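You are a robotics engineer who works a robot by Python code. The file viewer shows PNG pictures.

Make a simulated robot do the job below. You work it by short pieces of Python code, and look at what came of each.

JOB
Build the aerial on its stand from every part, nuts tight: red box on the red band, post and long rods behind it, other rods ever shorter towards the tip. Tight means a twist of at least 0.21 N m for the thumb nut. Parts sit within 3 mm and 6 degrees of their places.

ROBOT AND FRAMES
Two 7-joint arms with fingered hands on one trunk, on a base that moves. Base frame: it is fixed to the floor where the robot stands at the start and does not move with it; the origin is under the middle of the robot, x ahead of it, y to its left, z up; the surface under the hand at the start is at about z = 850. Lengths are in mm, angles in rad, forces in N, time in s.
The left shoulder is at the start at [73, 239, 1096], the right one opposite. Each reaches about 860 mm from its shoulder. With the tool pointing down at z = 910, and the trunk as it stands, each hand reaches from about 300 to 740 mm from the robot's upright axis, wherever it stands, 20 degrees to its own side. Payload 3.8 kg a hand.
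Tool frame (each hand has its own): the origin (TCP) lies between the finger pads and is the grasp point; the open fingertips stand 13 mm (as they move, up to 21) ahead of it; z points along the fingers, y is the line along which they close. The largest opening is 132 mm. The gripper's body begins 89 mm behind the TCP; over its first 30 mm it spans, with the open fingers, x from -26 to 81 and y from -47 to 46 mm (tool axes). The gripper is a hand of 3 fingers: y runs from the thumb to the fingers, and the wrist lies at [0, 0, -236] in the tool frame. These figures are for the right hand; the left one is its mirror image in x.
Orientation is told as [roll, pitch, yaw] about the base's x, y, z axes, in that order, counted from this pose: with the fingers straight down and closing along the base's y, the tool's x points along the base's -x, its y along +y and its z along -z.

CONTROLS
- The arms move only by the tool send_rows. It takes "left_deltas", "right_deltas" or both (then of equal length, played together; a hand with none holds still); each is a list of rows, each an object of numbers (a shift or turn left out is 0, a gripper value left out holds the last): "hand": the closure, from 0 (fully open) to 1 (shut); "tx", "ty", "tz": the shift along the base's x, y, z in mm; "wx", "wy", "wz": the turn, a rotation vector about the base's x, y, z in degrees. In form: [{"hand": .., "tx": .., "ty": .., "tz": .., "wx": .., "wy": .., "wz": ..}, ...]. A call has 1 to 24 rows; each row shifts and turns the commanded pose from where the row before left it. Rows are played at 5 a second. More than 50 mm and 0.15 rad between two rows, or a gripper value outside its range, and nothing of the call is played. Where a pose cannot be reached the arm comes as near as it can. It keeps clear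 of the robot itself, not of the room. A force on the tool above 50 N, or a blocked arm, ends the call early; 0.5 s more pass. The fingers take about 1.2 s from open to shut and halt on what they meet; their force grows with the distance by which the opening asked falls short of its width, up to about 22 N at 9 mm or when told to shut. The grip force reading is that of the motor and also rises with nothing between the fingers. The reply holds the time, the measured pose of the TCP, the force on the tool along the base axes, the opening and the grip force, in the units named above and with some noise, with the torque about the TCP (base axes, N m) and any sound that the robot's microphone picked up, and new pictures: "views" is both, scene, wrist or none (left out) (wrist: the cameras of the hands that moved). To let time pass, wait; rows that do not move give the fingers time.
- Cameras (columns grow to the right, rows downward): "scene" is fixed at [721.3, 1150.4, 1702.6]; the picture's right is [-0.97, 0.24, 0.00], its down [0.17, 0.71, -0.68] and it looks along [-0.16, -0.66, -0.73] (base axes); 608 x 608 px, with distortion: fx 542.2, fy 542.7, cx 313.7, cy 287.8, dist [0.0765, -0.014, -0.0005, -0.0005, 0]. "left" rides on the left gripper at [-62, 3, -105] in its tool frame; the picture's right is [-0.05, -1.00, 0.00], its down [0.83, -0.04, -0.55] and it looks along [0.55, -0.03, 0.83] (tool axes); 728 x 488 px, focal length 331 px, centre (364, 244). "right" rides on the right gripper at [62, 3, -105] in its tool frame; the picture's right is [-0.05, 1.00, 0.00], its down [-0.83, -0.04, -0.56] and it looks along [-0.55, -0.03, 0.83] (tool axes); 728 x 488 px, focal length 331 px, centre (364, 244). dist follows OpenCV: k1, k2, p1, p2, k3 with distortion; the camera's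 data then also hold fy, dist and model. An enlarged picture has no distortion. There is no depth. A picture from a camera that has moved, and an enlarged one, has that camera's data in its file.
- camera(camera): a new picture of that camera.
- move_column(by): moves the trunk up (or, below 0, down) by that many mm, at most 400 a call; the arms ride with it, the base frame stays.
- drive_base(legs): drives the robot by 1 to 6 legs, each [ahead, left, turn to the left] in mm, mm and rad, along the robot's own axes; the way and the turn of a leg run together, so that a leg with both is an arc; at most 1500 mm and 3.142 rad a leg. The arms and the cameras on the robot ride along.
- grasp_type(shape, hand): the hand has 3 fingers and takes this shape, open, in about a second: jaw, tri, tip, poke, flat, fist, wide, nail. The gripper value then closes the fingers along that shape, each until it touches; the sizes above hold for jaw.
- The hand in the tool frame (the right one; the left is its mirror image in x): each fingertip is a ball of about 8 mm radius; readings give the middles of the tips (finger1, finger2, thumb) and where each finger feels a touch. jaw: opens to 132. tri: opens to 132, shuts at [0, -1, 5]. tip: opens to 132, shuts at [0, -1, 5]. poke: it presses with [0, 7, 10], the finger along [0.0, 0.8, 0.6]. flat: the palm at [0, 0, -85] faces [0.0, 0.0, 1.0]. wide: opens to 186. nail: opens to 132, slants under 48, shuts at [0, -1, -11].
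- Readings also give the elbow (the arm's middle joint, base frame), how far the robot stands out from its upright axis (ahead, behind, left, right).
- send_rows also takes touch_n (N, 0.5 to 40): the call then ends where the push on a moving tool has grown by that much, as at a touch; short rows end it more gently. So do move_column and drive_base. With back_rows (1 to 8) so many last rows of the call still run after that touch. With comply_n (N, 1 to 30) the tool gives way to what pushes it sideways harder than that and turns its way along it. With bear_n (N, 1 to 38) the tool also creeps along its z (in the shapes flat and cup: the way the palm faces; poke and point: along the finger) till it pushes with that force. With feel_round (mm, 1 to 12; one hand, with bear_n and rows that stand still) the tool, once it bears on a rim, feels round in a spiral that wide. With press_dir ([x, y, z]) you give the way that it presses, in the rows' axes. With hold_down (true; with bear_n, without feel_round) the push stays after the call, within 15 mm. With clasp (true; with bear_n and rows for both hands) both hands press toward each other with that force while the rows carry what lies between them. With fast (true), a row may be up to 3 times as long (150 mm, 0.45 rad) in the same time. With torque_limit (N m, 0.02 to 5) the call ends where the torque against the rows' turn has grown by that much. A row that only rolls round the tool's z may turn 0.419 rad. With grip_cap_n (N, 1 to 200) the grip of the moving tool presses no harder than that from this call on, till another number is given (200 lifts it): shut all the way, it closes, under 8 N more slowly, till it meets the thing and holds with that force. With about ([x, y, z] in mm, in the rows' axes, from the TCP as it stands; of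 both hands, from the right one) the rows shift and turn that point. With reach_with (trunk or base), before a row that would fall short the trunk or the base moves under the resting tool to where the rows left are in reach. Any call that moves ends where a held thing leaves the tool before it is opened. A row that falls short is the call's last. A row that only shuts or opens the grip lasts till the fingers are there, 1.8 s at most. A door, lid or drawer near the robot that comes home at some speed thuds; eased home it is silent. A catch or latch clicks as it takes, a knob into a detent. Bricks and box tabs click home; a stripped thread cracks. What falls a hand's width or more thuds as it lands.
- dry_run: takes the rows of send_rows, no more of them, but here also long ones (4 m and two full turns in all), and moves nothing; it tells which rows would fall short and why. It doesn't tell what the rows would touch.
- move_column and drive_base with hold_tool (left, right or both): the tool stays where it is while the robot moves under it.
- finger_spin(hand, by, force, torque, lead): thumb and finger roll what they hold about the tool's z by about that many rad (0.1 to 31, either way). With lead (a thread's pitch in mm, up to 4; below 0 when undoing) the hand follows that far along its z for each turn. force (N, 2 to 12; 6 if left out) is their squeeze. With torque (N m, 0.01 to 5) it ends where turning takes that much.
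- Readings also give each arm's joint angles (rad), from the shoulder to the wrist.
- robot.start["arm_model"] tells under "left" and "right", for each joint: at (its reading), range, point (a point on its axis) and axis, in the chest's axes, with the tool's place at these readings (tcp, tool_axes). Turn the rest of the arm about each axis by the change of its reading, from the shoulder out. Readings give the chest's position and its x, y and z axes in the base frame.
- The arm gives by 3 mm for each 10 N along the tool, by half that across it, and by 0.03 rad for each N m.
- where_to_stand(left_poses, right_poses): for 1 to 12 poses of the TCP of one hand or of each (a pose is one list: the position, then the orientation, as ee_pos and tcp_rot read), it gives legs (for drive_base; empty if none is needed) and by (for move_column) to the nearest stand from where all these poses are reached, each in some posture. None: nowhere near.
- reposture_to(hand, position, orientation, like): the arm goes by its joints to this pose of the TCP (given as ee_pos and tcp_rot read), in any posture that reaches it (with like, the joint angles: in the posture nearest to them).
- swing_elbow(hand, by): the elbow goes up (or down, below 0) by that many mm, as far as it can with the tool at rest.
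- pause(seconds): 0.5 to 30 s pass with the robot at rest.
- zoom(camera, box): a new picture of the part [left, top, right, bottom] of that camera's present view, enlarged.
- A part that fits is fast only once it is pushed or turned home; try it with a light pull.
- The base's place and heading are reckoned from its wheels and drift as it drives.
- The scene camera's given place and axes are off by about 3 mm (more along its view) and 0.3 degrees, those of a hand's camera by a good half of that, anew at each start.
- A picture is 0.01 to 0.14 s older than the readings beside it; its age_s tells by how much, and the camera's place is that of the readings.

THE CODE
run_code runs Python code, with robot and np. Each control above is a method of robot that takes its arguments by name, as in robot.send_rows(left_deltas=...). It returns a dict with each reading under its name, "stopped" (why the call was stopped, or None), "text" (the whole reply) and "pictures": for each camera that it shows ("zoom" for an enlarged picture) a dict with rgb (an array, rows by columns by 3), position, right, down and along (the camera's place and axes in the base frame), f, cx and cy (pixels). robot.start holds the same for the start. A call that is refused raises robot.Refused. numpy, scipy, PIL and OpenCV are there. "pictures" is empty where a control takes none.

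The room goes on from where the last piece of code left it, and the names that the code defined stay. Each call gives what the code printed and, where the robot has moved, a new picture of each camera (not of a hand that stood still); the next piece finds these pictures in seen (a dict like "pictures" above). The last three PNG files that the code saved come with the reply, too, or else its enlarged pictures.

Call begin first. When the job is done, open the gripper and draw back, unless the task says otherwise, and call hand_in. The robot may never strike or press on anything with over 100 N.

Request:
begin()

```text
The code runs in /workdir/runs/start0.
time_s: 0.0
left_ee_pos: [210.8, 306.7, 1230.8]
left_tcp_rot: [-0.002, 0.002, -0.001]
left_contact_force: [0.5, -0.2, -0.9]
left_ft_torque: [0.02, 0.02, -0.04]
left_finger_gap: 132.2
left_finger_force: 0.0
left_shape: jaw
left_fingertips: [[-11.2, 74.5, 5.0], [11.7, 73.9, 4.3], [0.2, -75.1, 3.7]]
left_joint angles: [1.141, 2.442, 0.147, 1.932, -0.424, 2.011, -0.855]
left_elbow: [8.1, 467.7, 1318.0]
right_ee_pos: [437.7, 48.5, 987.9]
right_tcp_rot: [0.001, 0.0, -0.001]
right_contact_force: [0.3, 0.5, -0.7]
right_ft_torque: [-0.01, 0.02, 0.0]
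right_finger_gap: 131.7
right_finger_force: 0.1
right_shape: jaw
right_fingertips: [[12.3, 74.1, 5.0], [-11.6, 74.0, 4.9], [0.1, -75.0, 4.0]]
right_joint angles: [1.993, 0.522, -1.004, 1.63, 1.641, -1.866, -0.014]
right_elbow: [403.8, -237.4, 1136.6]
trunk travel left (down, up): [-400.0, 82.0]
robot x, y, heading: [3.8, 2.1, 0.001]
stands out: [486.0, 280.0, 547.0, 313.0]
chest position: [33.9, -0.3, 1101.1]
chest axes: [[0.9148, 0.0, -0.4039], [0.0, 1.0, 0.0], [0.4039, 0.0, 0.9148]]
at 0 s; pictures: scene, right, left
```

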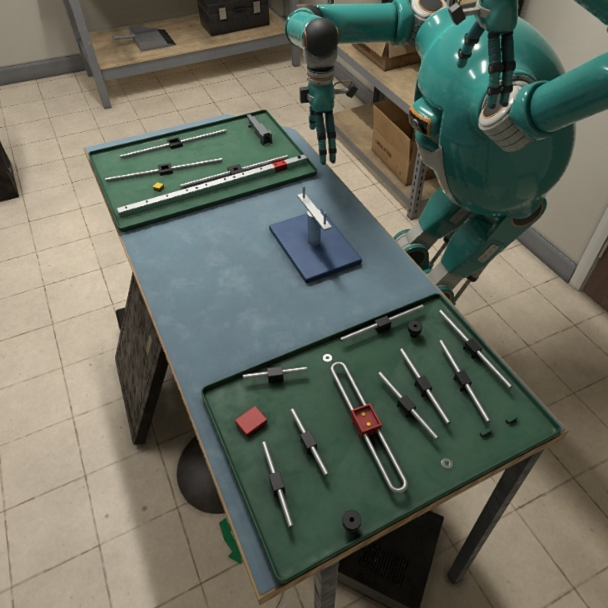

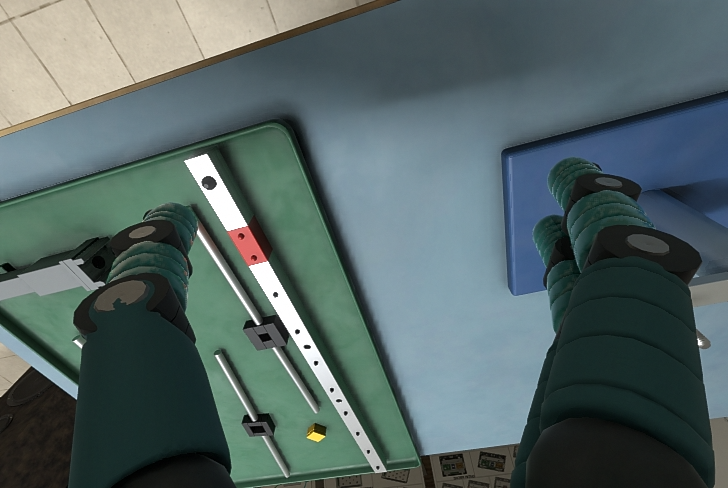

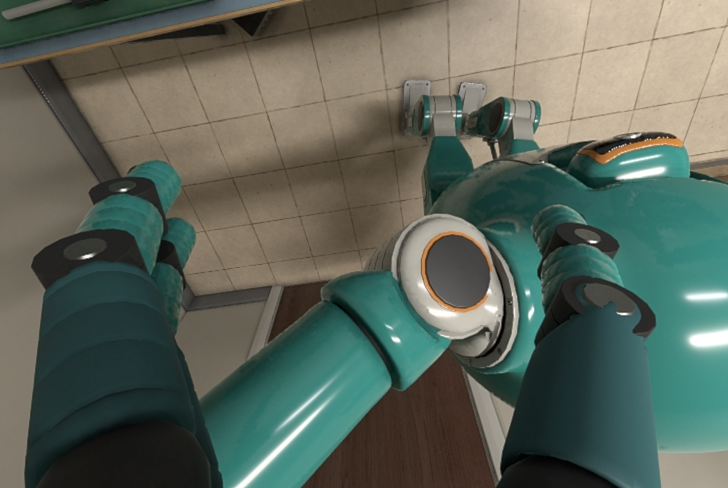

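```python
from PIL import Image
import os, time
print(robot.start.keys())
print(robot.start['pictures']['scene'].keys())
def save(p,name):
    Image.fromarray(np.asarray(p['rgb']).astype(np.uint8)).save(name)
r=robot.zoom(camera='scene',box=[80,95,330,245]); save(r['pictures']['zoom'],'z1.png'); print(r['text'])
r=robot.zoom(camera='scene',box=[250,170,380,300]); save(r['pictures']['zoom'],'z2.png')
r=robot.zoom(camera='scene',box=[200,280,570,590]); save(r['pictures']['zoom'],'z3.png')
print({k:v for k,v in r['pictures']['zoom'].items() if k!='rgb'}, r['pictures']['zoom']['rgb'].shape)
print(robot.start['arm_model'])
```

```text
dict_keys(['stopped', 'text', 'time_s', 'left_ee_pos', 'left_tcp_rot', 'left_contact_force', 'left_ft_torque', 'left_finger_gap', 'left_finger_force', 'left_shape', 'left_fingertips', 'left_joint angles', 'left_elbow', 'right_ee_pos', 'right_tcp_rot', 'right_contact_force', 'right_ft_torque', 'right_finger_gap', 'right_finger_force', 'right_shape', 'right_fingertips', 'right_joint angles', 'right_elbow', 'trunk travel left (down, up)', 'robot x, y, heading', 'stands out', 'chest position', 'chest axes', 'pictures', 'arm_model'])
dict_keys(['position', 'right', 'down', 'along', 'f', 'cx', 'cy', 'fy', 'dist', 'model', 'age_s', 'rgb'])
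2.47 times; it has an f, cx and cy of its own
{'position': array([ 721.3, 1150.4, 1702.6]), 'right': array([-0.971 ,  0.2391,  0.    ]), 'down': array([ 0.1749,  0.71  , -0.6821]), 'along': array([-0.1631, -0.6623, -0.7313]), 'f': 901.4, 'cx': 188.2, 'cy': 86.4, 'age_s': 0.083} (608, 608, 3)
{'left': {'at': [1.14197, 2.44084, 0.14731, 1.93278, -0.42342, 2.00992, -0.85591], 'range': [[-1.15192, 2.96706], [-0.40143, 2.56563], [-2.56563, 2.56563], [0.03491, 2.51327], [-2.86234, 2.86234], [-2.00713, 2.00713], [-3.00197, 3.00197]], 'point': [[20.0, 173.9, 0.0], [38.6, 239.4, 11.4], [-8.9, 310.8, 56.2], [-110.8, 466.8, 186.9], [-78.1, 426.8, 272.2], [13.6, 306.4, 406.5], [35.8, 306.4, 356.2]], 'axis': [[0.0, -0.9553, -0.2955], [0.4158, -0.2688, 0.8689], [0.4908, -0.738, -0.4632], [0.8184, 0.5729, -0.0455], [-0.4534, 0.5949, -0.6638], [0.601, 0.754, 0.2652], [-0.403, -0.0006, 0.9152]], 'slides': [False, False, False, False, False, False, False], 'tcp': [108.9, 306.5, 190.2], 'tool_axes': [[-0.9152, 0.0018, -0.403], [0.0014, 1.0, 0.0013], [0.403, 0.0006, -0.9152]]}, 'right': {'at': [1.99386, 0.52168, -1.00287, 1.62944, 1.64148, -1.86523, -0.01326], 'range': [[-1.15192, 2.96706], [-0.40143, 2.56563], [-2.56563, 2.56563], [0.03491, 2.51327], [-2.86234, 2.86234], [-2.00713, 2.00713], [-3.00197, 3.00197]], 'point': [[20.0, -173.9, 0.0], [38.6, -234.4, 27.5], [124.6, -243.3, 70.8], [323.8, -235.8, 180.6], [340.1, -145.7, 220.2], [319.1, 47.9, 275.1], [341.3, 47.9, 224.8]], 'axis': [[0.0, -0.9553, 0.2955], [0.4106, -0.2695, -0.8711], [0.8895, -0.0917, 0.4476], [-0.454, -0.2885, 0.843], [-0.104, 0.9568, 0.2714], [0.9148, -0.0151, 0.4037], [0.4038, 0.0, -0.9149]], 'slides': [False, False, False, False, False, False, False], 'tcp': [414.5, 47.9, 58.9], 'tool_axes': [[-0.9149, 0.0018, -0.4038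], [0.0016, 1.0, 0.0007], [0.4038, 0.0, -0.9149]]}}
at 0 s; pictures: z1.png, z2.png, z3.png
```

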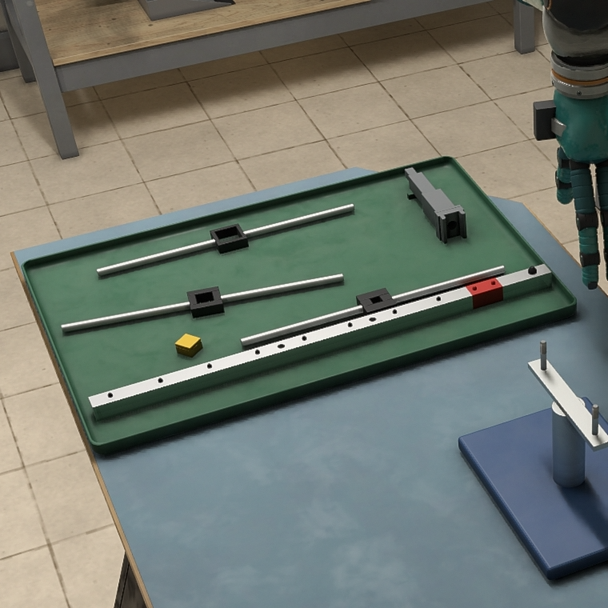

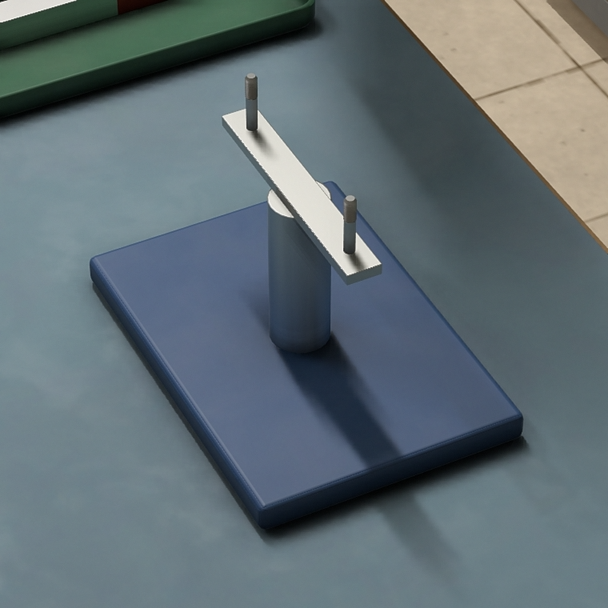

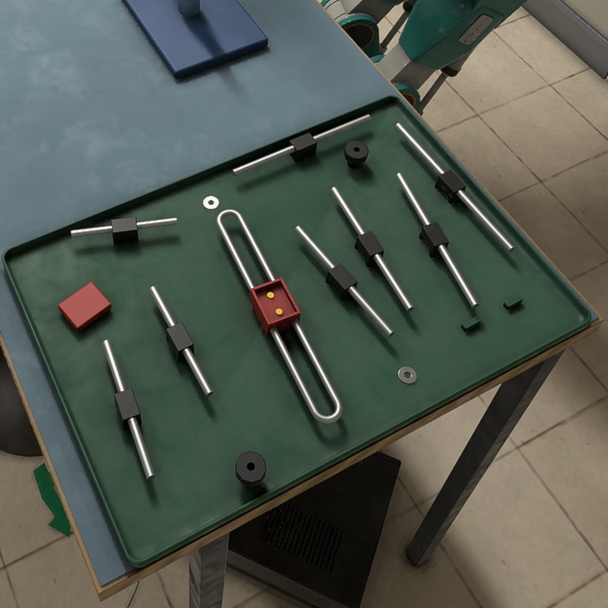

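```python
r=robot.zoom(camera='scene',box=[225,100,325,200]); save(r['pictures']['zoom'],'z1.png'); print(r['text'])
r=robot.zoom(camera='scene',box=[150,120,250,220]); save(r['pictures']['zoom'],'z2.png')
r=robot.zoom(camera='scene',box=[95,135,195,235]); save(r['pictures']['zoom'],'z3.png')
```

```text
6.10 times; it has an f, cx and cy of its own
at 0 s; pictures: z1.png, z2.png, z3.png
```

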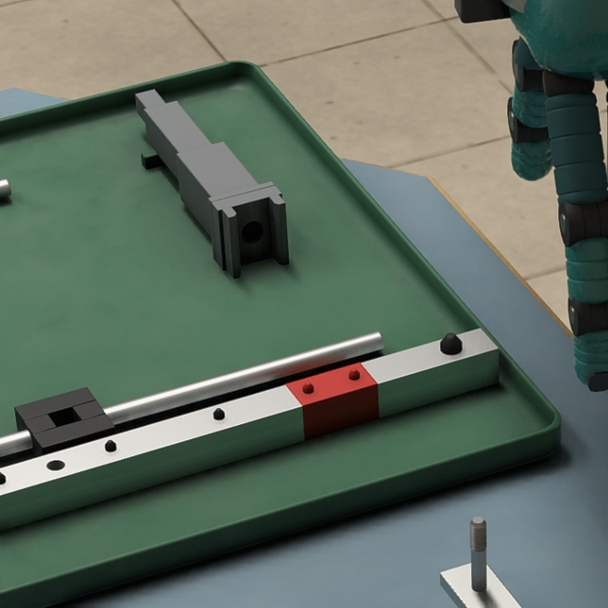

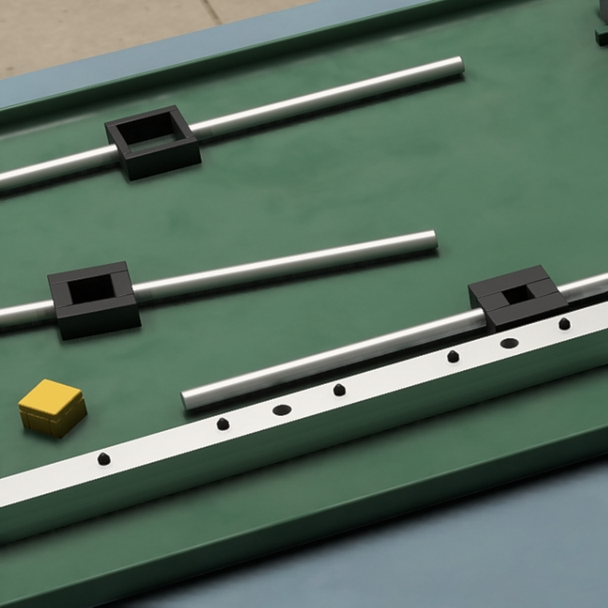

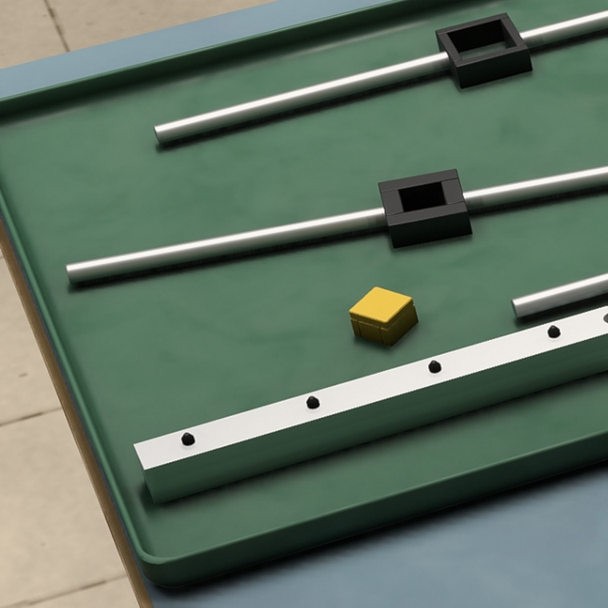

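```python
r=robot.zoom(camera='scene',box=[315,345,425,455]); save(r['pictures']['zoom'],'z1.png'); print(r['text'])
r=robot.zoom(camera='scene',box=[420,370,530,480]); save(r['pictures']['zoom'],'z2.png')
r=robot.zoom(camera='scene',box=[225,350,335,460]); save(r['pictures']['zoom'],'z3.png')
```

```text
5.55 times; it has an f, cx and cy of its own
at 0 s; pictures: z1.png, z2.png, z3.png
```

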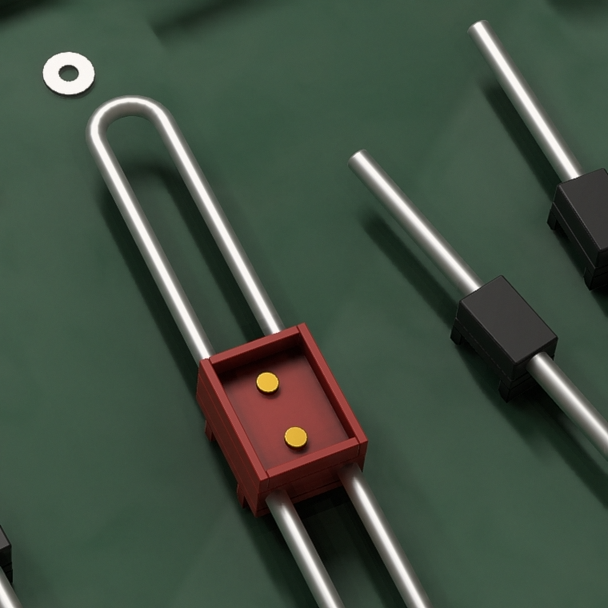

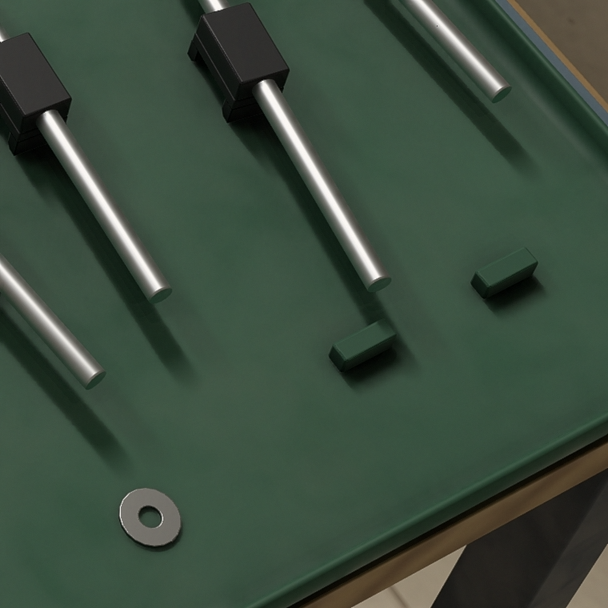

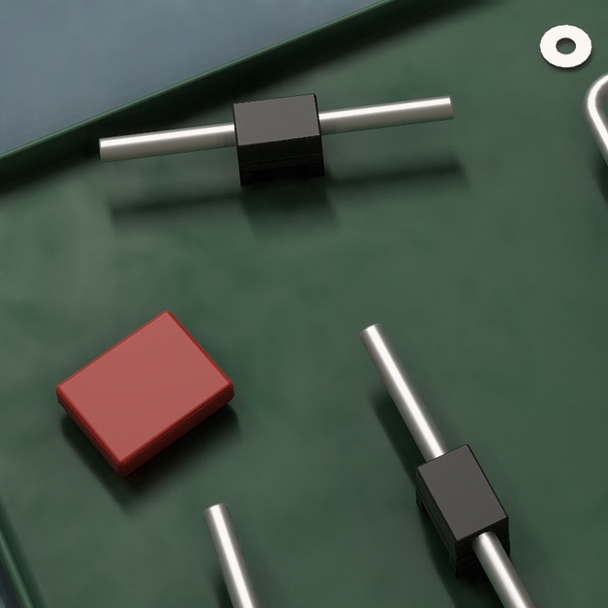

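```python
r=robot.zoom(camera='right',box=[160,135,320,295]); save(r['pictures']['zoom'],'z1.png'); print(r['text'])
r=robot.zoom(camera='right',box=[210,285,410,485]); save(r['pictures']['zoom'],'z2.png')
r=robot.zoom(camera='right',box=[0,200,140,340]); save(r['pictures']['zoom'],'z3.png')
```

```text
3.05 times; it has an f, cx and cy of its own
at 0 s; pictures: z1.png, z2.png, z3.png
```

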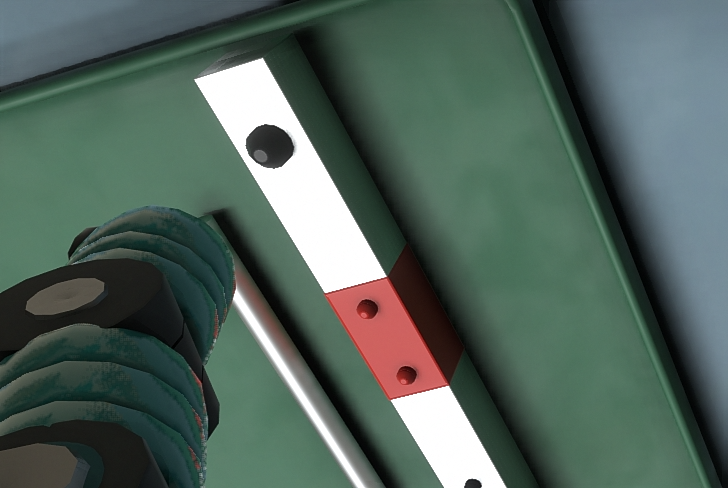

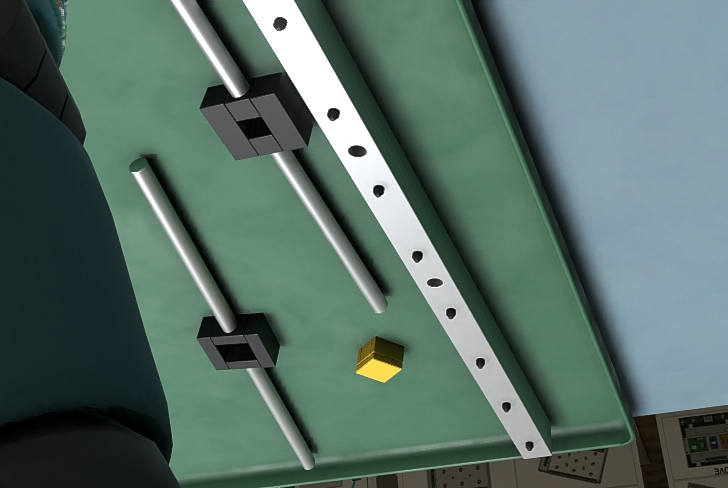

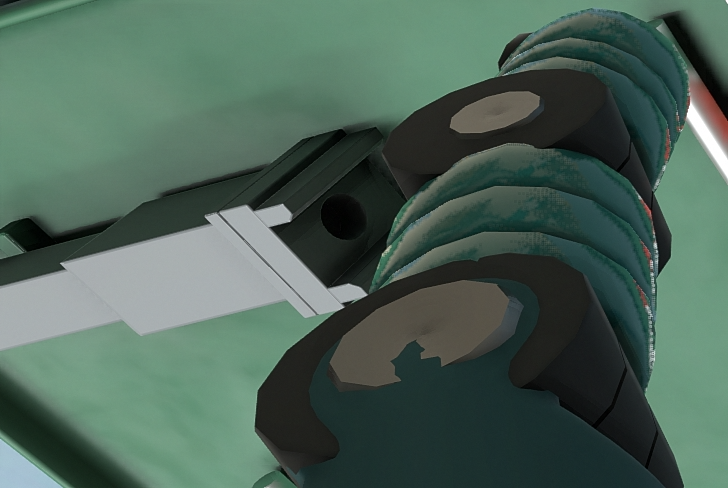

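```python
import cv2
from scipy.spatial.transform import Rotation as Rot
np.set_printoptions(precision=1,suppress=True,linewidth=160)
def ray(p,u,v):
    if 'dist' in p and p.get('dist') is not None and np.any(np.array(p['dist'])!=0):
        K=np.array([[p['f'],0,p['cx']],[0,p.get('fy',p['f']),p['cy']],[0,0,1.]])
        x,y=cv2.undistortPoints(np.array([[[u,v]]],float),K,np.array(p['dist'],float))[0,0]
    else:
        x=(u-p['cx'])/p['f']; y=(v-p['cy'])/p.get('fy',p['f'])
    d=np.array(p['along'])+x*np.array(p['right'])+y*np.array(p['down'])
    return np.array(p['position'],float), d/np.linalg.norm(d)
def onz(p,u,v,z):
    o,d=ray(p,u,v); return o+d*(z-o[2])/d[2]
def proj(p,X):
    X=np.asarray(X,float)-np.array(p['position'])
    x=X@np.array(p['right']); y=X@np.array(p['down']); z=X@np.array(p['along'])
    x=x/z;y=y/z
    if 'dist' in p and p.get('dist') is not None:
        k1,k2,p1,p2,k3=p['dist']; r2=x*x+y*y; s=1+k1*r2+k2*r2**2+k3*r2**3
        x,y=x*s+2*p1*x*y+p2*(r2+2*x*x), y*s+p1*(r2+2*y*y)+2*p2*x*y
    return np.stack([p['cx']+p['f']*x,p['cy']+p.get('fy',p['f'])*y],-1)
def tri(obs):
    A=np.zeros((3,3));b=np.zeros(3);L=[]
    for p,u,v in obs:
        o,d=ray(p,u,v);M=np.eye(3)-np.outer(d,d);A+=M;b+=M@o;L.append((o,M))
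    X=np.linalg.solve(A,b)
    return X,[round(float(np.linalg.norm(M@(X-o))),2) for o,M in L]
S0=robot.start['pictures']['scene']; R0=robot.start['pictures']['right']
print({k:v for k,v in R0.items() if k!='rgb'})
for n,(u,v,z) in dict(boomtip=(119,209,875),boomrear=(306,156,875),post=(260,128,870),yellow=(158,186,870),r1=(174,143,865),r2=(164,169,865),r3=(235,168,865),stud1=(303.7,186,960),stud2=(325,212,960),dip=(367,418,880),lid=(251,420,865),nut1=(415,326,875),nut2=(352,520,875),w1=(327,357,855),w2=(447,463,855),d1=(275,373,875),d2=(383,322,875),d3=(474,346,875),d4=(462,378,875),d5=(424,384,875),d6=(407,402,875),d7=(308,439,875),d8=(278,480,875),tc1=(262,598,850),tc2=(566,431,850),tc3=(84,148,850),te=(330,172,850)).items():
    print(n,onz(S0,u,v,z))
print(tri([(S0,299.2,156.4),(R0,209,183)]))
print(tri([(S0,277.7,164),(R0,253,258)]))
print(tri([(S0,125.7,207.2),(R0,377,467)]))
print(tri([(S0,158,185),(R0,316,435)]))
```

```text
{'position': array([ 375.4,   49.9, 1091. ]), 'right': array([ 0.1,  1. , -0. ]), 'down': array([ 0.8, -0. ,  0.6]), 'along': array([ 0.6, -0. , -0.8]), 'f': 331.0, 'cx': 364.0, 'cy': 244.0, 'age_s': 0.052}
boomtip [925.7  41.1 875. ]
boomrear [441.3 -72.9 875. ]
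post [ 535.4 -247.6  870. ]
yellow [832.4 -37.1 870. ]
r1 [ 779.4 -233.3  865. ]
r2 [ 813.9 -115.2  865. ]
r3 [632.9 -77.6 865. ]
stud1 [502.4 167.  960. ]
stud2 [478.9 267.6 960. ]
dip [522.3 718.6 880. ]
lid [712.8 666.7 865. ]
nut1 [368.9 547.2 875. ]
nut2 [593.8 869.8 875. ]
w1 [550.8 564.  855. ]
w2 [414.6 813.3 855. ]
d1 [655.6 589.5 875. ]
d2 [426.2 522.8 875. ]
d3 [279.1 618.8 875. ]
d4 [331.  679.5 875. ]
d5 [401.8 675.5 875. ]
d6 [444.1 702.9 875. ]
d7 [627.3 729.5 875. ]
d8 [688.5 784.9 875. ]
tc1 [740.5 930.  850. ]
tc2 [194.3 803.7 850. ]
tc3 [1021.3 -285.9  850. ]
te [387.7 -21.8 850. ]
(array([460.9, -60.5, 883.2]), [2.1, 2.1])
(array([523.7, -45.2, 881.4]), [0.14, 0.14])
(array([909.7,  39.2, 873.5]), [2.17, 2.17])
(array([831.2, -40.5, 866.7]), [3.37, 3.37])
at 0 s; pictures: none, as the robot has not moved
```

```python
def ortho(p,cx,cy,w,h,z,res=1.0,ang=0.0,grid=None,name=None):
    # top view: image up = direction ang (base frame), image left = ang+90deg
    W=int(w/res);H=int(h/res)
    jj,ii=np.meshgrid(np.arange(W),np.arange(H))
    a=(H/2-ii)*res; l=(W/2-jj)*res
    X=cx+a*np.cos(ang)-l*np.sin(ang); Y=cy+a*np.sin(ang)+l*np.cos(ang)
    P=np.stack([X,Y,np.full_like(X,z)],-1)
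    uv=proj(p,P.reshape(-1,3)).reshape(H,W,2).astype(np.float32)
    im=cv2.remap(np.ascontiguousarray(p['rgb']).astype(np.uint8),uv[...,0],uv[...,1],cv2.INTER_CUBIC)
    if grid:
        for k in np.arange(np.ceil(-w/2/grid),np.floor(w/2/grid)+1):
            j=int(round(W/2-k*grid/res)); cv2.line(im,(j,0),(j,8),(255,255,0),1); cv2.putText(im,str(int(k*grid+(cy if ang==0 else 0))),(j-10,20),0,0.35,(255,255,0),1)
        for k in np.arange(np.ceil(-h/2/grid),np.floor(h/2/grid)+1):
            i=int(round(H/2-k*grid/res)); cv2.line(im,(0,i),(8,i),(255,255,0),1); cv2.putText(im,str(int(k*grid+(cx if ang==0 else 0))),(10,i+4),0,0.35,(255,255,0),1)
    if name: Image.fromarray(im).save(name)
    return im
ortho(S0,500,300,1500,1200,860,1.5,0,100,'o1.png');
print(robot.start['text'][-400:])
```

```text
, 74.1, 5.0], [-11.6, 74.0, 4.9], [0.1, -75.0, 4.0]]
right_joint angles: [1.993, 0.522, -1.004, 1.63, 1.641, -1.866, -0.014]
right_elbow: [403.8, -237.4, 1136.6]
trunk travel left (down, up): [-400.0, 82.0]
robot x, y, heading: [3.8, 2.1, 0.001]
stands out: [486.0, 280.0, 547.0, 313.0]
chest position: [33.9, -0.3, 1101.1]
chest axes: [[0.9148, 0.0, -0.4039], [0.0, 1.0, 0.0], [0.4039, 0.0, 0.9148]]
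at 0 s; pictures: o1.png
```

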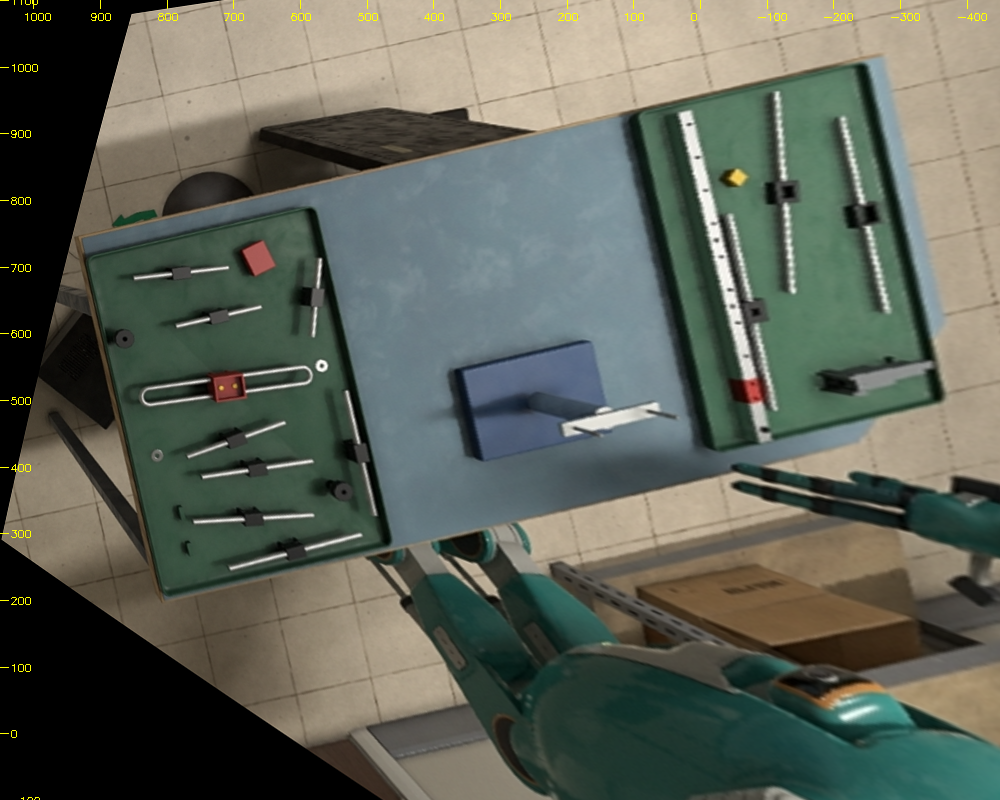

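```python
RD=np.diag([-1.,1,-1])
def rpy2R(r): return Rot.from_euler('xyz',r).as_matrix()@RD
def R2rpy(R): return Rot.from_matrix(R@RD).as_euler('xyz')
def Rz(d): return Rot.from_euler('z',d,degrees=True).as_matrix()
def Rax(ax,d): 
    ax=np.array(ax,float); return Rot.from_rotvec(ax/np.linalg.norm(ax)*np.radians(d)).as_matrix()
def Rdown(yaw): return Rz(yaw)@RD
ST=dict(robot.start)
def upd(r):
    for k,v in r.items():
        if k!='pictures': ST[k]=v
    return r
def pose(h): return np.array(ST[h+'_ee_pos'],float), rpy2R(ST[h+'_tcp_rot'])
def show(h,r=None):
    r=r or ST
    print(h,'pos',np.array(r[h+'_ee_pos']),'rpy',np.round(np.degrees(r[h+'_tcp_rot']),1),'F',np.array(r[h+'_contact_force']),'T',r[h+'_ft_torque'],'gap',r[h+'_finger_gap'],'gf',r[h+'_finger_force'],'stop',r.get('stopped'))
def mkrows(d,w,step=40,astep=7.5,n=None,hand=None):
    d=np.array(d,float);w=np.array(w,float)
    if n is None: n=max(1,int(np.ceil(max(np.linalg.norm(d)/step,np.linalg.norm(w)/astep))))
    rows=[]
    for i in range(n):
        row=dict(tx=d[0]/n,ty=d[1]/n,tz=d[2]/n,wx=w[0]/n,wy=w[1]/n,wz=w[2]/n)
        row={k:float(v) for k,v in row.items()}
        if hand is not None: row['hand']=float(hand)
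        rows.append(row)
    return rows
def send(h,rows,**kw):
    r=None
    for i in range(0,len(rows),24):
        r=upd(robot.send_rows(**{h+'_deltas':rows[i:i+24]},**kw))
        if r['stopped']: print('STOPPED:',r['stopped']); break
    return r
def rel(h,d=(0,0,0),w=(0,0,0),step=40,astep=7.5,n=None,hand=None,**kw):
    return send(h,mkrows(d,w,step,astep,n,hand),**kw)
def delta(h,P=None,R=None):
    p,Rc=pose(h)
    d=np.zeros(3) if P is None else np.array(P,float)-p
    w=np.zeros(3) if R is None else np.degrees(Rot.from_matrix(R@Rc.T).as_rotvec())
    return d,w
def goto(h,P=None,R=None,step=40,astep=7.5,fine=0,tol=0.4,**kw):
    p,Rc=pose(h)
    if P is None: P=p
    if R is None: R=Rc
    d,w=delta(h,P,R)
    r=rel(h,d,w,step,astep,**kw)
    for i in range(fine):
        if r['stopped']: break
        d,w=delta(h,P,R)
        if np.linalg.norm(d)<tol and np.linalg.norm(w)<0.2: break
        if np.linalg.norm(d)>10: break
        r=rel(h,d,w,step,astep)
    d,w=delta(h,P,R)
    if np.linalg.norm(d)>3 or np.linalg.norm(w)>1.5: print('goto residual',d,w)
    return r
def dry(h,P=None,R=None):
    d,w=delta(h,P,R)
    r=robot.dry_run(**{h+'_deltas':mkrows(d,w,n=8)})
    return r['text']
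TH=13.2
def W(a,l,z): # table frame -> base
    c,s=np.cos(np.radians(TH)),np.sin(np.radians(TH)); return np.array([a*c-l*s,a*s+l*c,z])
def T(P):
    c,s=np.cos(np.radians(TH)),np.sin(np.radians(TH)); return np.array([P[0]*c+P[1]*s,-P[0]*s+P[1]*c,P[2]])
r=rel('right',(0,-60,90)); print(r['text'])
r=robot.camera(camera='right'); print(r.keys(), r['text']); 
p=r['pictures']['right']; print({k:(v.tolist() if hasattr(v,'tolist') else v) for k,v in p.items() if k!='rgb'})
r=upd(robot.drive_base(legs=[[0,0,np.radians(TH)]])); print(r['text'])
```

```text
time_s: 1.2
left_ee_pos: [210.6, 306.9, 1230.5]
left_tcp_rot: [0.0, 0.002, -0.001]
left_contact_force: [-0.5, -0.2, -0.2]
left_ft_torque: [0.0, 0.02, -0.05]
left_finger_gap: 132.2
left_finger_force: 0.1
left_shape: jaw
left_fingertips: [[-11.2, 74.5, 5.0], [11.7, 73.9, 4.3], [0.2, -75.1, 3.7]]
left_joint angles: [1.136, 2.431, 0.141, 1.95, -0.429, 1.998, -0.852]
left_elbow: [5.3, 470.4, 1319.4]
right_ee_pos: [436.0, -14.4, 1077.6]
right_tcp_rot: [0.001, 0.0, -0.001]
right_contact_force: [0.1, -0.2, 0.1]
right_ft_torque: [0.0, 0.01, -0.04]
right_finger_gap: 131.7
right_finger_force: 0.0
right_shape: jaw
right_fingertips: [[12.3, 74.1, 5.0], [-11.6, 74.0, 4.9], [0.1, -75.0, 4.0]]
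right_joint angles: [2.246, 0.784, -1.162, 1.66, 1.95, -1.792, -0.122]
right_elbow: [372.7, -295.5, 1240.9]
right joints allow a turn about the tool's z of: [3.491, -2.967]
trunk travel left (down, up): [-400.0, 82.0]
robot x, y, heading: [3.8, 2.1, 0.001]
stands out: [476.0, 280.0, 549.0, 358.0]
chest position: [32.0, -1.2, 1104.5]
chest axes: [[0.9185, 0.0, -0.3953], [0.0, 1.0, -0.0001], [0.3953, 0.0001, 0.9185]]
dict_keys(['stopped', 'text', 'taken', 'pictures']) taken
{'position': [373.6, -11.8, 1181.3], 'right': [0.053, 0.9986, -0.0006], 'down': [0.8317, -0.0438, 0.5536], 'along': [0.5528, -0.0299, -0.8328], 'f': 331.0, 'cx': 364.0, 'cy': 244.0, 'age_s': 0.032}
time_s: 2.6
left_ee_pos: [132.6, 346.5, 1231.5]
left_tcp_rot: [0.001, 0.001, 0.234]
left_contact_force: [0.3, 0.3, 0.2]
left_ft_torque: [-0.02, 0.02, -0.01]
left_finger_gap: 132.2
left_finger_force: 0.0
left_shape: jaw
left_fingertips: [[-11.2, 74.5, 5.0], [11.7, 73.9, 4.3], [0.2, -75.1, 3.7]]
left_joint angles: [1.138, 2.431, 0.141, 1.948, -0.429, 1.998, -0.852]
left_elbow: [-101.0, 459.2, 1320.8]
right_ee_pos: [426.7, 89.1, 1076.3]
right_tcp_rot: [0.0, 0.002, 0.234]
right_contact_force: [0.8, -0.1, 0.0]
right_ft_torque: [0.02, 0.01, -0.01]
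right_finger_gap: 131.7
right_finger_force: 0.0
right_shape: jaw
right_fingertips: [[12.3, 74.1, 5.0], [-11.6, 74.0, 4.9], [0.1, -75.0, 4.0]]
right_joint angles: [2.248, 0.782, -1.162, 1.658, 1.95, -1.794, -0.12]
right_elbow: [433.0, -199.3, 1234.8]
trunk travel left (down, up): [-404.0, 78.0]
robot x, y, heading: [0.0, 2.2, 0.236]
stands out: [477.0, 280.0, 549.0, 357.0]
chest position: [32.5, 6.9, 1105.8]
chest axes: [[0.893, 0.2143, -0.3958], [-0.2332, 0.9724, 0.0002], [0.3849, 0.0922, 0.9183]]
at 3 s; pictures: scene, right, left
```

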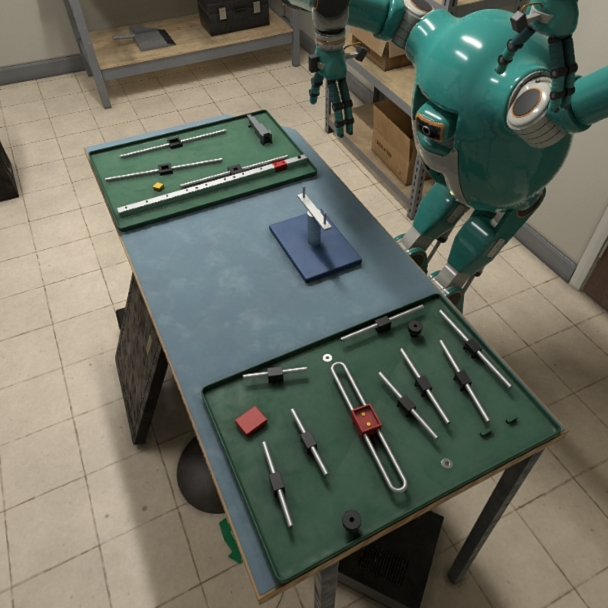

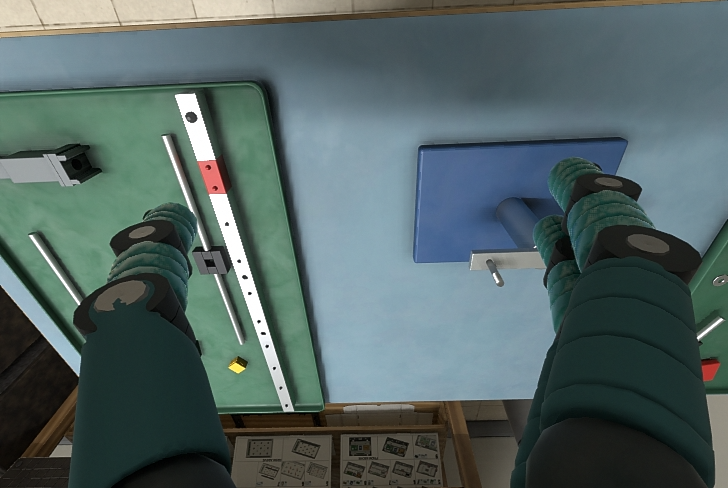

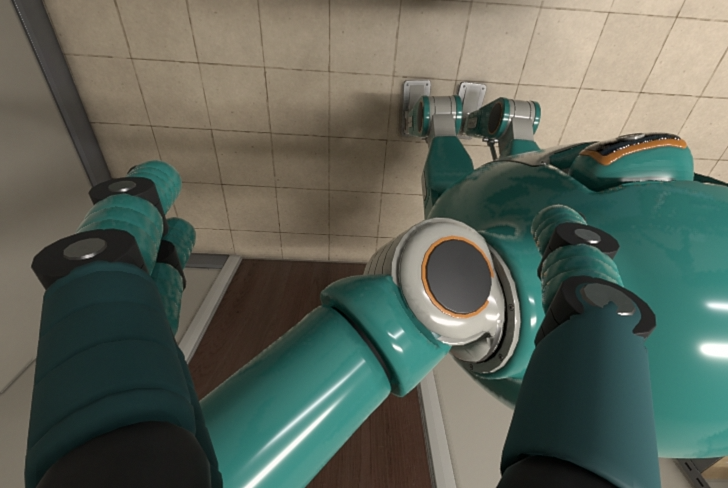

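```python
np.set_printoptions(precision=2,suppress=True,linewidth=160)
for i in range(5):
    r=upd(robot.pause(seconds=0.5)); c=robot.camera(camera='right')['pictures']['right']
    p,R=pose('right')
    print(p,r['right_tcp_rot'],c['position'],R.T@(c['position']-p),np.round(c['along'],4).tolist(),np.round(R.T@c['along'],4).tolist(), r['chest position'])
r=robot.zoom(camera='right',box=[220,390,480,488]); save(r['pictures']['zoom'],'z1.png'); print(r['pictures']['zoom']['rgb'].shape)
print(robot.where_to_stand(right_poses=[list(W(695,-170,870))+[0,0,0.23], list(W(526,99,980))+[0,0,0.23+1.57]])['text'])
print(dry('right',W(695,-170,870),Rdown(TH)))
print(dry('right',W(800,-220,870),Rdown(TH)))
print(dry('right',W(526,99,980),Rdown(TH+90)))
print(dry('right',W(526,99,980),Rdown(TH-90)))
```

```text
[ 426.4   89.3 1076.4] [0.0, 0.002, 0.234] [ 365.6   76.5 1181.2] [  62.32    1.65 -104.68] [0.5457, 0.1002, -0.832] [-0.5557, -0.0291, 0.8309] [32.3, 7.0, 1105.8]
[ 426.4   89.3 1076.3] [0.0, 0.002, 0.234] [ 365.6   76.5 1181.2] [  62.32    1.65 -104.78] [0.5456, 0.1001, -0.8321] [-0.5556, -0.0291, 0.831] [32.3, 7.0, 1105.8]
[ 426.4   89.3 1076.4] [0.0, 0.002, 0.234] [ 365.6   76.6 1181.3] [  62.3     1.74 -104.78] [0.5457, 0.1001, -0.832] [-0.5557, -0.0292, 0.8309] [32.3, 7.0, 1105.8]
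[ 426.4   89.3 1076.4] [0.0, 0.002, 0.234] [ 365.5   76.6 1181.3] [  62.39    1.77 -104.78] [0.5457, 0.1001, -0.832] [-0.5557, -0.0292, 0.8309] [32.3, 7.0, 1105.8]
[ 426.4   89.3 1076.4] [0.0, 0.002, 0.234] [ 365.5   76.6 1181.3] [  62.39    1.77 -104.78] [0.5457, 0.1002, -0.832] [-0.5557, -0.0291, 0.8309] [32.3, 7.0, 1105.8]
(488, 728, 3)
legs: [[150.0, 0.0, 0.0]]
by: 0.0
every row is in reach
right fingertips at the last pose, as now bent (base frame): [[687.0, 62.0, 865.0], [710.0, 68.0, 865.0], [733.0, -80.0, 866.0]]
right hand would fall short: row 6, 7, 8 (row 6: the arm is stretched; short by 15.0 mm and 0.0 rad; no clear posture reaches the last pose from here; it does with the base 200.0 mm ahead and 0.0 to the left; with reach_with the robot looks for a place from which the rows are in reach)
right fingertips at the last pose, as now bent (base frame): [[801.0, 38.0, 865.0], [824.0, 43.0, 865.0], [846.0, -105.0, 866.0]]
every row is in reach
right fingertips at the last pose, as now bent (base frame): [[421.0, 188.0, 975.0], [415.0, 211.0, 975.0], [563.0, 233.0, 976.0]]
every row is in reach
right fingertips at the last pose, as now bent (base frame): [[559.0, 245.0, 975.0], [565.0, 221.0, 975.0], [417.0, 199.0, 976.0]]
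at 5 s; pictures: scene, z1.png
```

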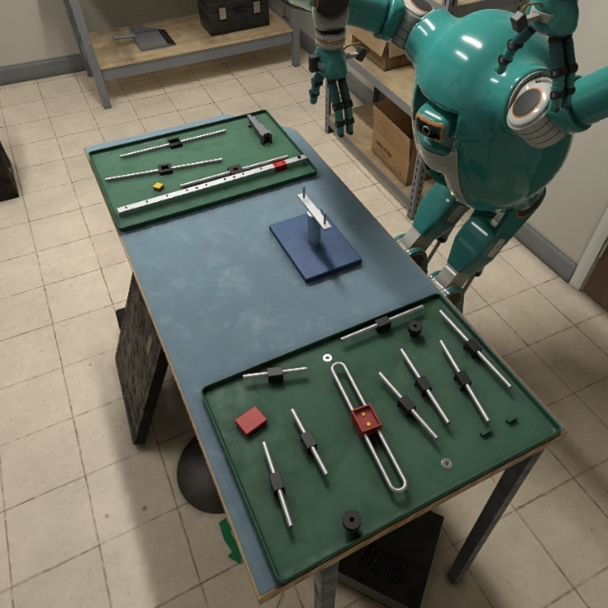

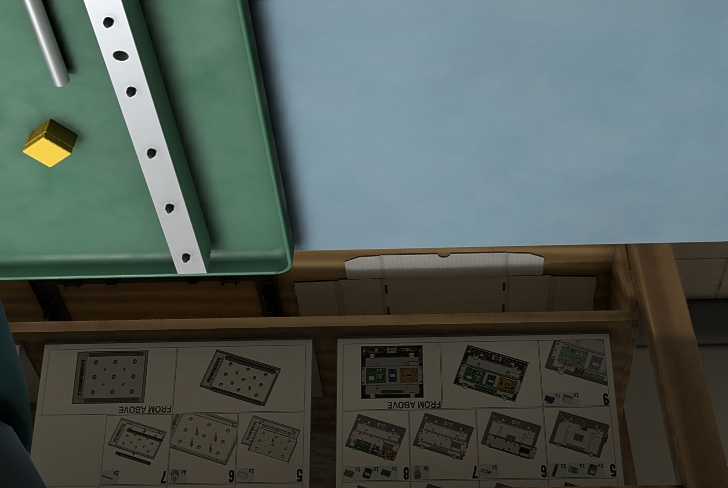

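```python
r=upd(robot.drive_base(legs=[[90,0,0]])); print(r['stopped'],r['robot x, y, heading'],r['stands out'])
def settle(t=0.6):
    return upd(robot.pause(seconds=t))
r=goto('right',W(640,-200,1010),Rdown(TH)); settle(); show('right')
```

```text
None [85.9, 18.1, 0.237] [476.0, 280.0, 549.0, 357.0]
right pos [ 670.7  -47.9 1009.8] rpy [ 0.   0.1 13.4] F [ 0.6 -0.9  0. ] T [0.0, -0.03, -0.04] gap 131.7 gf 0.0 stop None
at 9 s; pictures: scene, right, left
```

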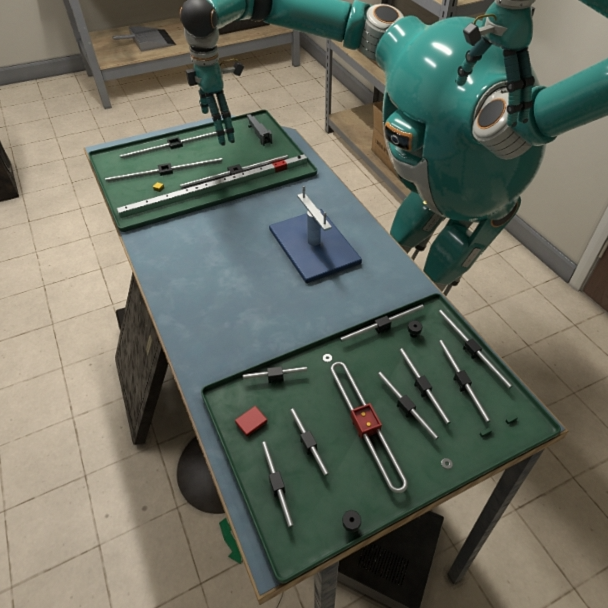

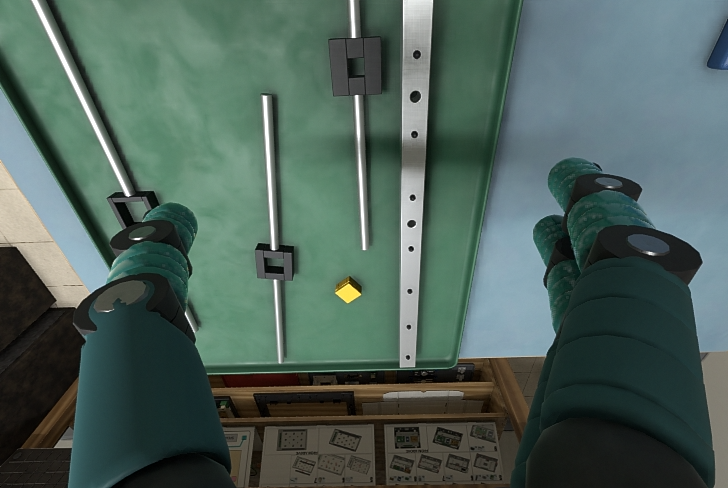

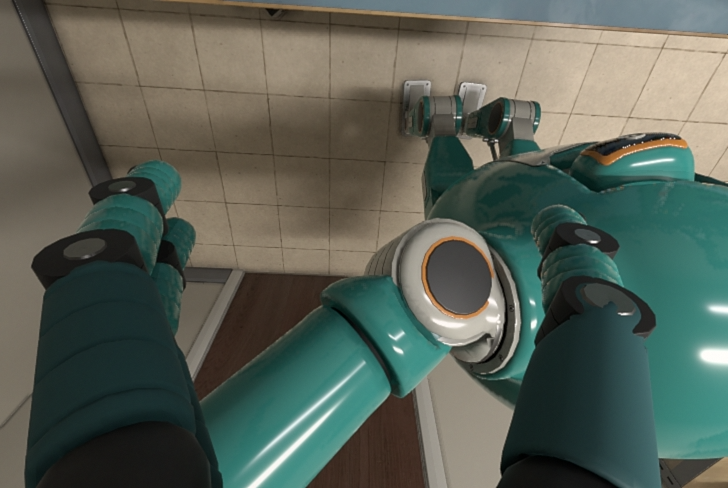

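```python
def cam(c): return robot.camera(camera=c)['pictures'][c]
def look(c,X,mm=60,name=None,full=None):
    full=full or cam(c)
    uv=proj(full,np.array(X,float)); dist=(np.array(X)-full['position'])@full['along']
    Hh,Ww=full['rgb'].shape[:2]
    hh=max(full['f']*mm/dist/2,Hh/12.); hw=hh*Ww/Hh
    hh=min(hh,Hh/2);hw=min(hw,Ww/2)
    u=np.clip(uv[0],hw,Ww-hw); v=np.clip(uv[1],hh,Hh-hh)
    z=robot.zoom(camera=c,box=[float(u-hw),float(v-hh),float(u+hw),float(v+hh)])['pictures']['zoom']
    z['tcp']={h:pose(h) for h in ('left','right')}
    if name: save(z,name)
    return z
f=cam('right')
H1=onz(f,415,96,875);H2=onz(f,411,223,875);Y=onz(f,348,291,870)
print(H1,H2,np.linalg.norm(H1-H2),Y)
z=look('right',H1,70,'z1.png');z=look('right',H2,70,'z2.png');z=look('right',Y,60,'z3.png')
print({k:v for k,v in z.items() if k!='rgb'})
```

```text
[642.17 -18.28 875.  ] [737.57   4.22 875.  ] 98.02120006505105 [825.66 -35.4  870.  ]
{'position': array([ 608.6,  -59.2, 1114. ]), 'right': array([-0.18,  0.98,  0.  ]), 'down': array([0.82, 0.15, 0.55]), 'along': array([ 0.55,  0.1 , -0.83]), 'f': 1986.6, 'cx': 459.7, 'cy': -38.4, 'age_s': 0.035, 'tcp': {'left': (array([ 218.8,  368.5, 1231.2]), array([[-0.97, -0.23, -0.  ],
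       [-0.23,  0.97,  0.  ],
       [ 0.  ,  0.  , -1.  ]])), 'right': (array([ 670.7,  -47.9, 1009.8]), array([[-0.97, -0.23, -0.  ],
       [-0.23,  0.97, -0.  ],
       [ 0.  , -0.  , -1.  ]]))}}
at 9 s; pictures: z1.png, z2.png, z3.png
```

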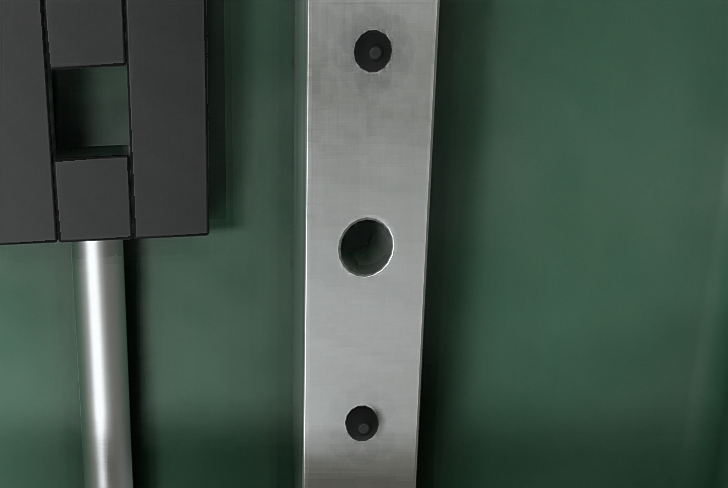

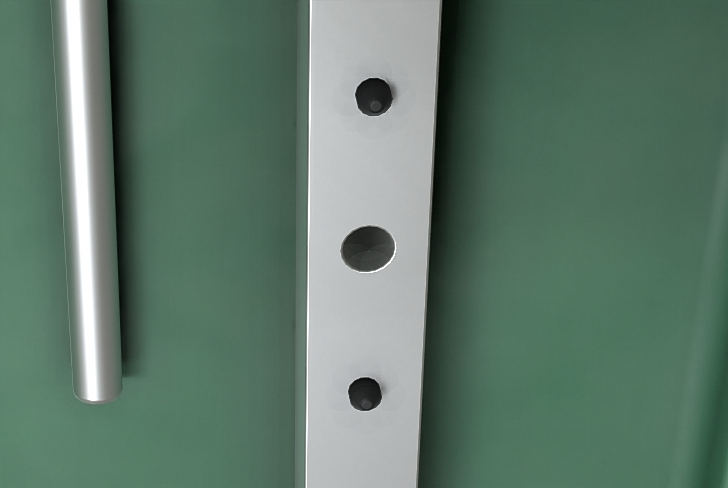

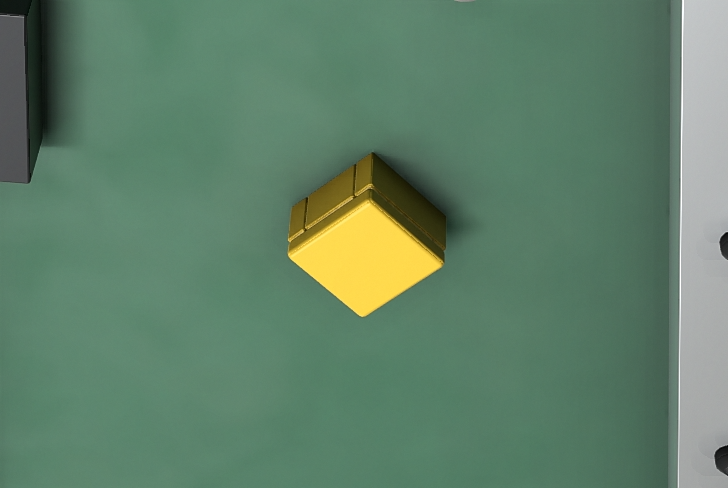

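```python
from scipy.optimize import least_squares
from scipy.ndimage import map_coordinates, gaussian_filter
def sample(p,P,ch=None):
    uv=proj(p,P.reshape(-1,3))
    g=p['rgb'].astype(float)
    g=g.mean(2) if ch is None else g@np.array(ch,float)
    return map_coordinates(g,[uv[:,1]-PIX,uv[:,0]-PIX],order=1,mode='nearest').reshape(P.shape[:-1])
PIX=0.0
def circ(p,X,rad,sign=1,search=5,ch=None,band=0.9):
    # circle of radius ~rad in the plane z=X[2]; sign=+1: brighter outside
    X=np.array(X,float); th=np.linspace(0,2*np.pi,72,endpoint=False); U=np.stack([np.cos(th),np.sin(th),0*th],-1)
    g=np.arange(-search,search+.01,0.25); G=np.stack(list(np.meshgrid(g,g))+[np.zeros((len(g),len(g)))],-1).reshape(-1,3)
    a=sample(p,X+G[:,None,:]+U[None]*(rad+0.5),ch); b=sample(p,X+G[:,None,:]+U[None]*(rad-0.5),ch)
    sc=np.tanh(sign*(a-b)/30).mean(1); C=X+G[np.argmax(sc)]; r0=rad
    for it in range(3):
        rr=np.arange(r0-band,r0+band,0.03)
        I=sample(p,C+U[:,None,:]*rr[None,:,None],ch); I=gaussian_filter(I,(0,3))
        D=sign*np.gradient(I,axis=1); k=D.argmax(1); e=C+U*rr[k][:,None]
        res=least_squares(lambda q:np.hypot(e[:,0]-q[0],e[:,1]-q[1])-q[2],[C[0],C[1],r0],loss='cauchy',f_scale=0.08)
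        C=np.array([res.x[0],res.x[1],X[2]]); r0=res.x[2]
    return C,r0,float(np.median(np.abs(res.fun))),float(sc.max())
CAL={'right':[],'left':[]}
def calshot(h,pts,rad,sign=1,ch=None):
    settle(0.8); f=cam(h); out=[]
    for i,X in enumerate(pts):
        uv=proj(f,X)
        if not(20<uv[0]<708 and 20<uv[1]<468): continue
        z=look(h,X,40,full=f); C,r,e,s=circ(z,X,rad,sign,ch=ch)
        out.append((i,C,round(r,2),round(e,3),round(s,2)))
        if s>0.6 and e<0.12: CAL[h].append(dict(i=i,p={k:v for k,v in z.items() if k!='rgb'},uv=proj(z,C),tcp=pose(h)))
    p,R=pose(h); print(R.T@(f['position']-p),out)
pts=[H1,H2]; M=(H1+H2)/2
calshot('right',pts,3.5)
for yaw,da,z in [(0,-10,950),(45,-10,960),(90,0,960),(90,0,1030),(0,-60,1030),(-45,-10,960),(-90,0,960),(-90,0,1030)]:
    P=M+Rz(TH+yaw)@np.array([da,0,0]); P[2]=z
    goto('right',P,Rdown(TH+yaw)); calshot('right',pts,3.5)
```

```text
[  63.14    3.38 -104.07] [(0, array([642.58, -18.01, 875.  ]), np.float64(3.88), 0.028, 1.0), (1, array([738.28,   4.88, 875.  ]), np.float64(3.83), 0.03, 1.0)]
[  61.62    3.73 -105.29] [(0, array([642.6 , -18.37, 875.  ]), np.float64(3.86), 0.03, 1.0), (1, array([738.02,   4.48, 875.  ]), np.float64(3.84), 0.03, 1.0)]
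[  63.28    1.75 -105.36] [(0, array([643.99, -19.61, 875.  ]), np.float64(3.77), 0.033, 1.0), (1, array([739.87,   3.35, 875.  ]), np.float64(3.66), 0.032, 0.9)]
[  63.31    4.62 -104.83] [(0, array([643.  , -20.92, 875.  ]), np.float64(3.75), 0.031, 0.96), (1, array([738.8 ,   1.94, 875.  ]), np.float64(3.86), 0.028, 1.0)]
[  62.07    4.01 -105.94] [(0, array([642.89, -20.25, 875.  ]), np.float64(3.78), 0.046, 1.0), (1, array([739.39,   2.76, 875.  ]), np.float64(3.89), 0.028, 1.0)]
[  61.89    2.1  -104.  ] [(0, array([641.79, -18.2 , 875.  ]), np.float64(3.7), 0.034, 0.99), (1, array([737.38,   4.74, 875.  ]), np.float64(3.83), 0.03, 1.0)]
[  61.27    2.63 -104.78] [(0, array([644.1 , -16.79, 875.  ]), np.float64(3.89), 0.03, 0.99), (1, array([739.88,   6.36, 875.  ]), np.float64(3.89), 0.029, 1.0)]
[  61.38    3.13 -103.55] [(0, array([646.12, -16.47, 875.  ]), np.float64(3.9), 0.003, 1.0), (1, array([741.46,   6.37, 875.  ]), np.float64(3.88), 0.002, 1.0)]
[  60.61    2.26 -105.73] [(0, array([645.68, -16.54, 875.  ]), np.float64(3.92), 0.028, 1.0), (1, array([741.69,   6.46, 875.  ]), np.float64(3.9), 0.002, 1.0)]
at 29 s; pictures: scene, right, 084_zoom.png, 088_zoom.png, 089_zoom.png
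```

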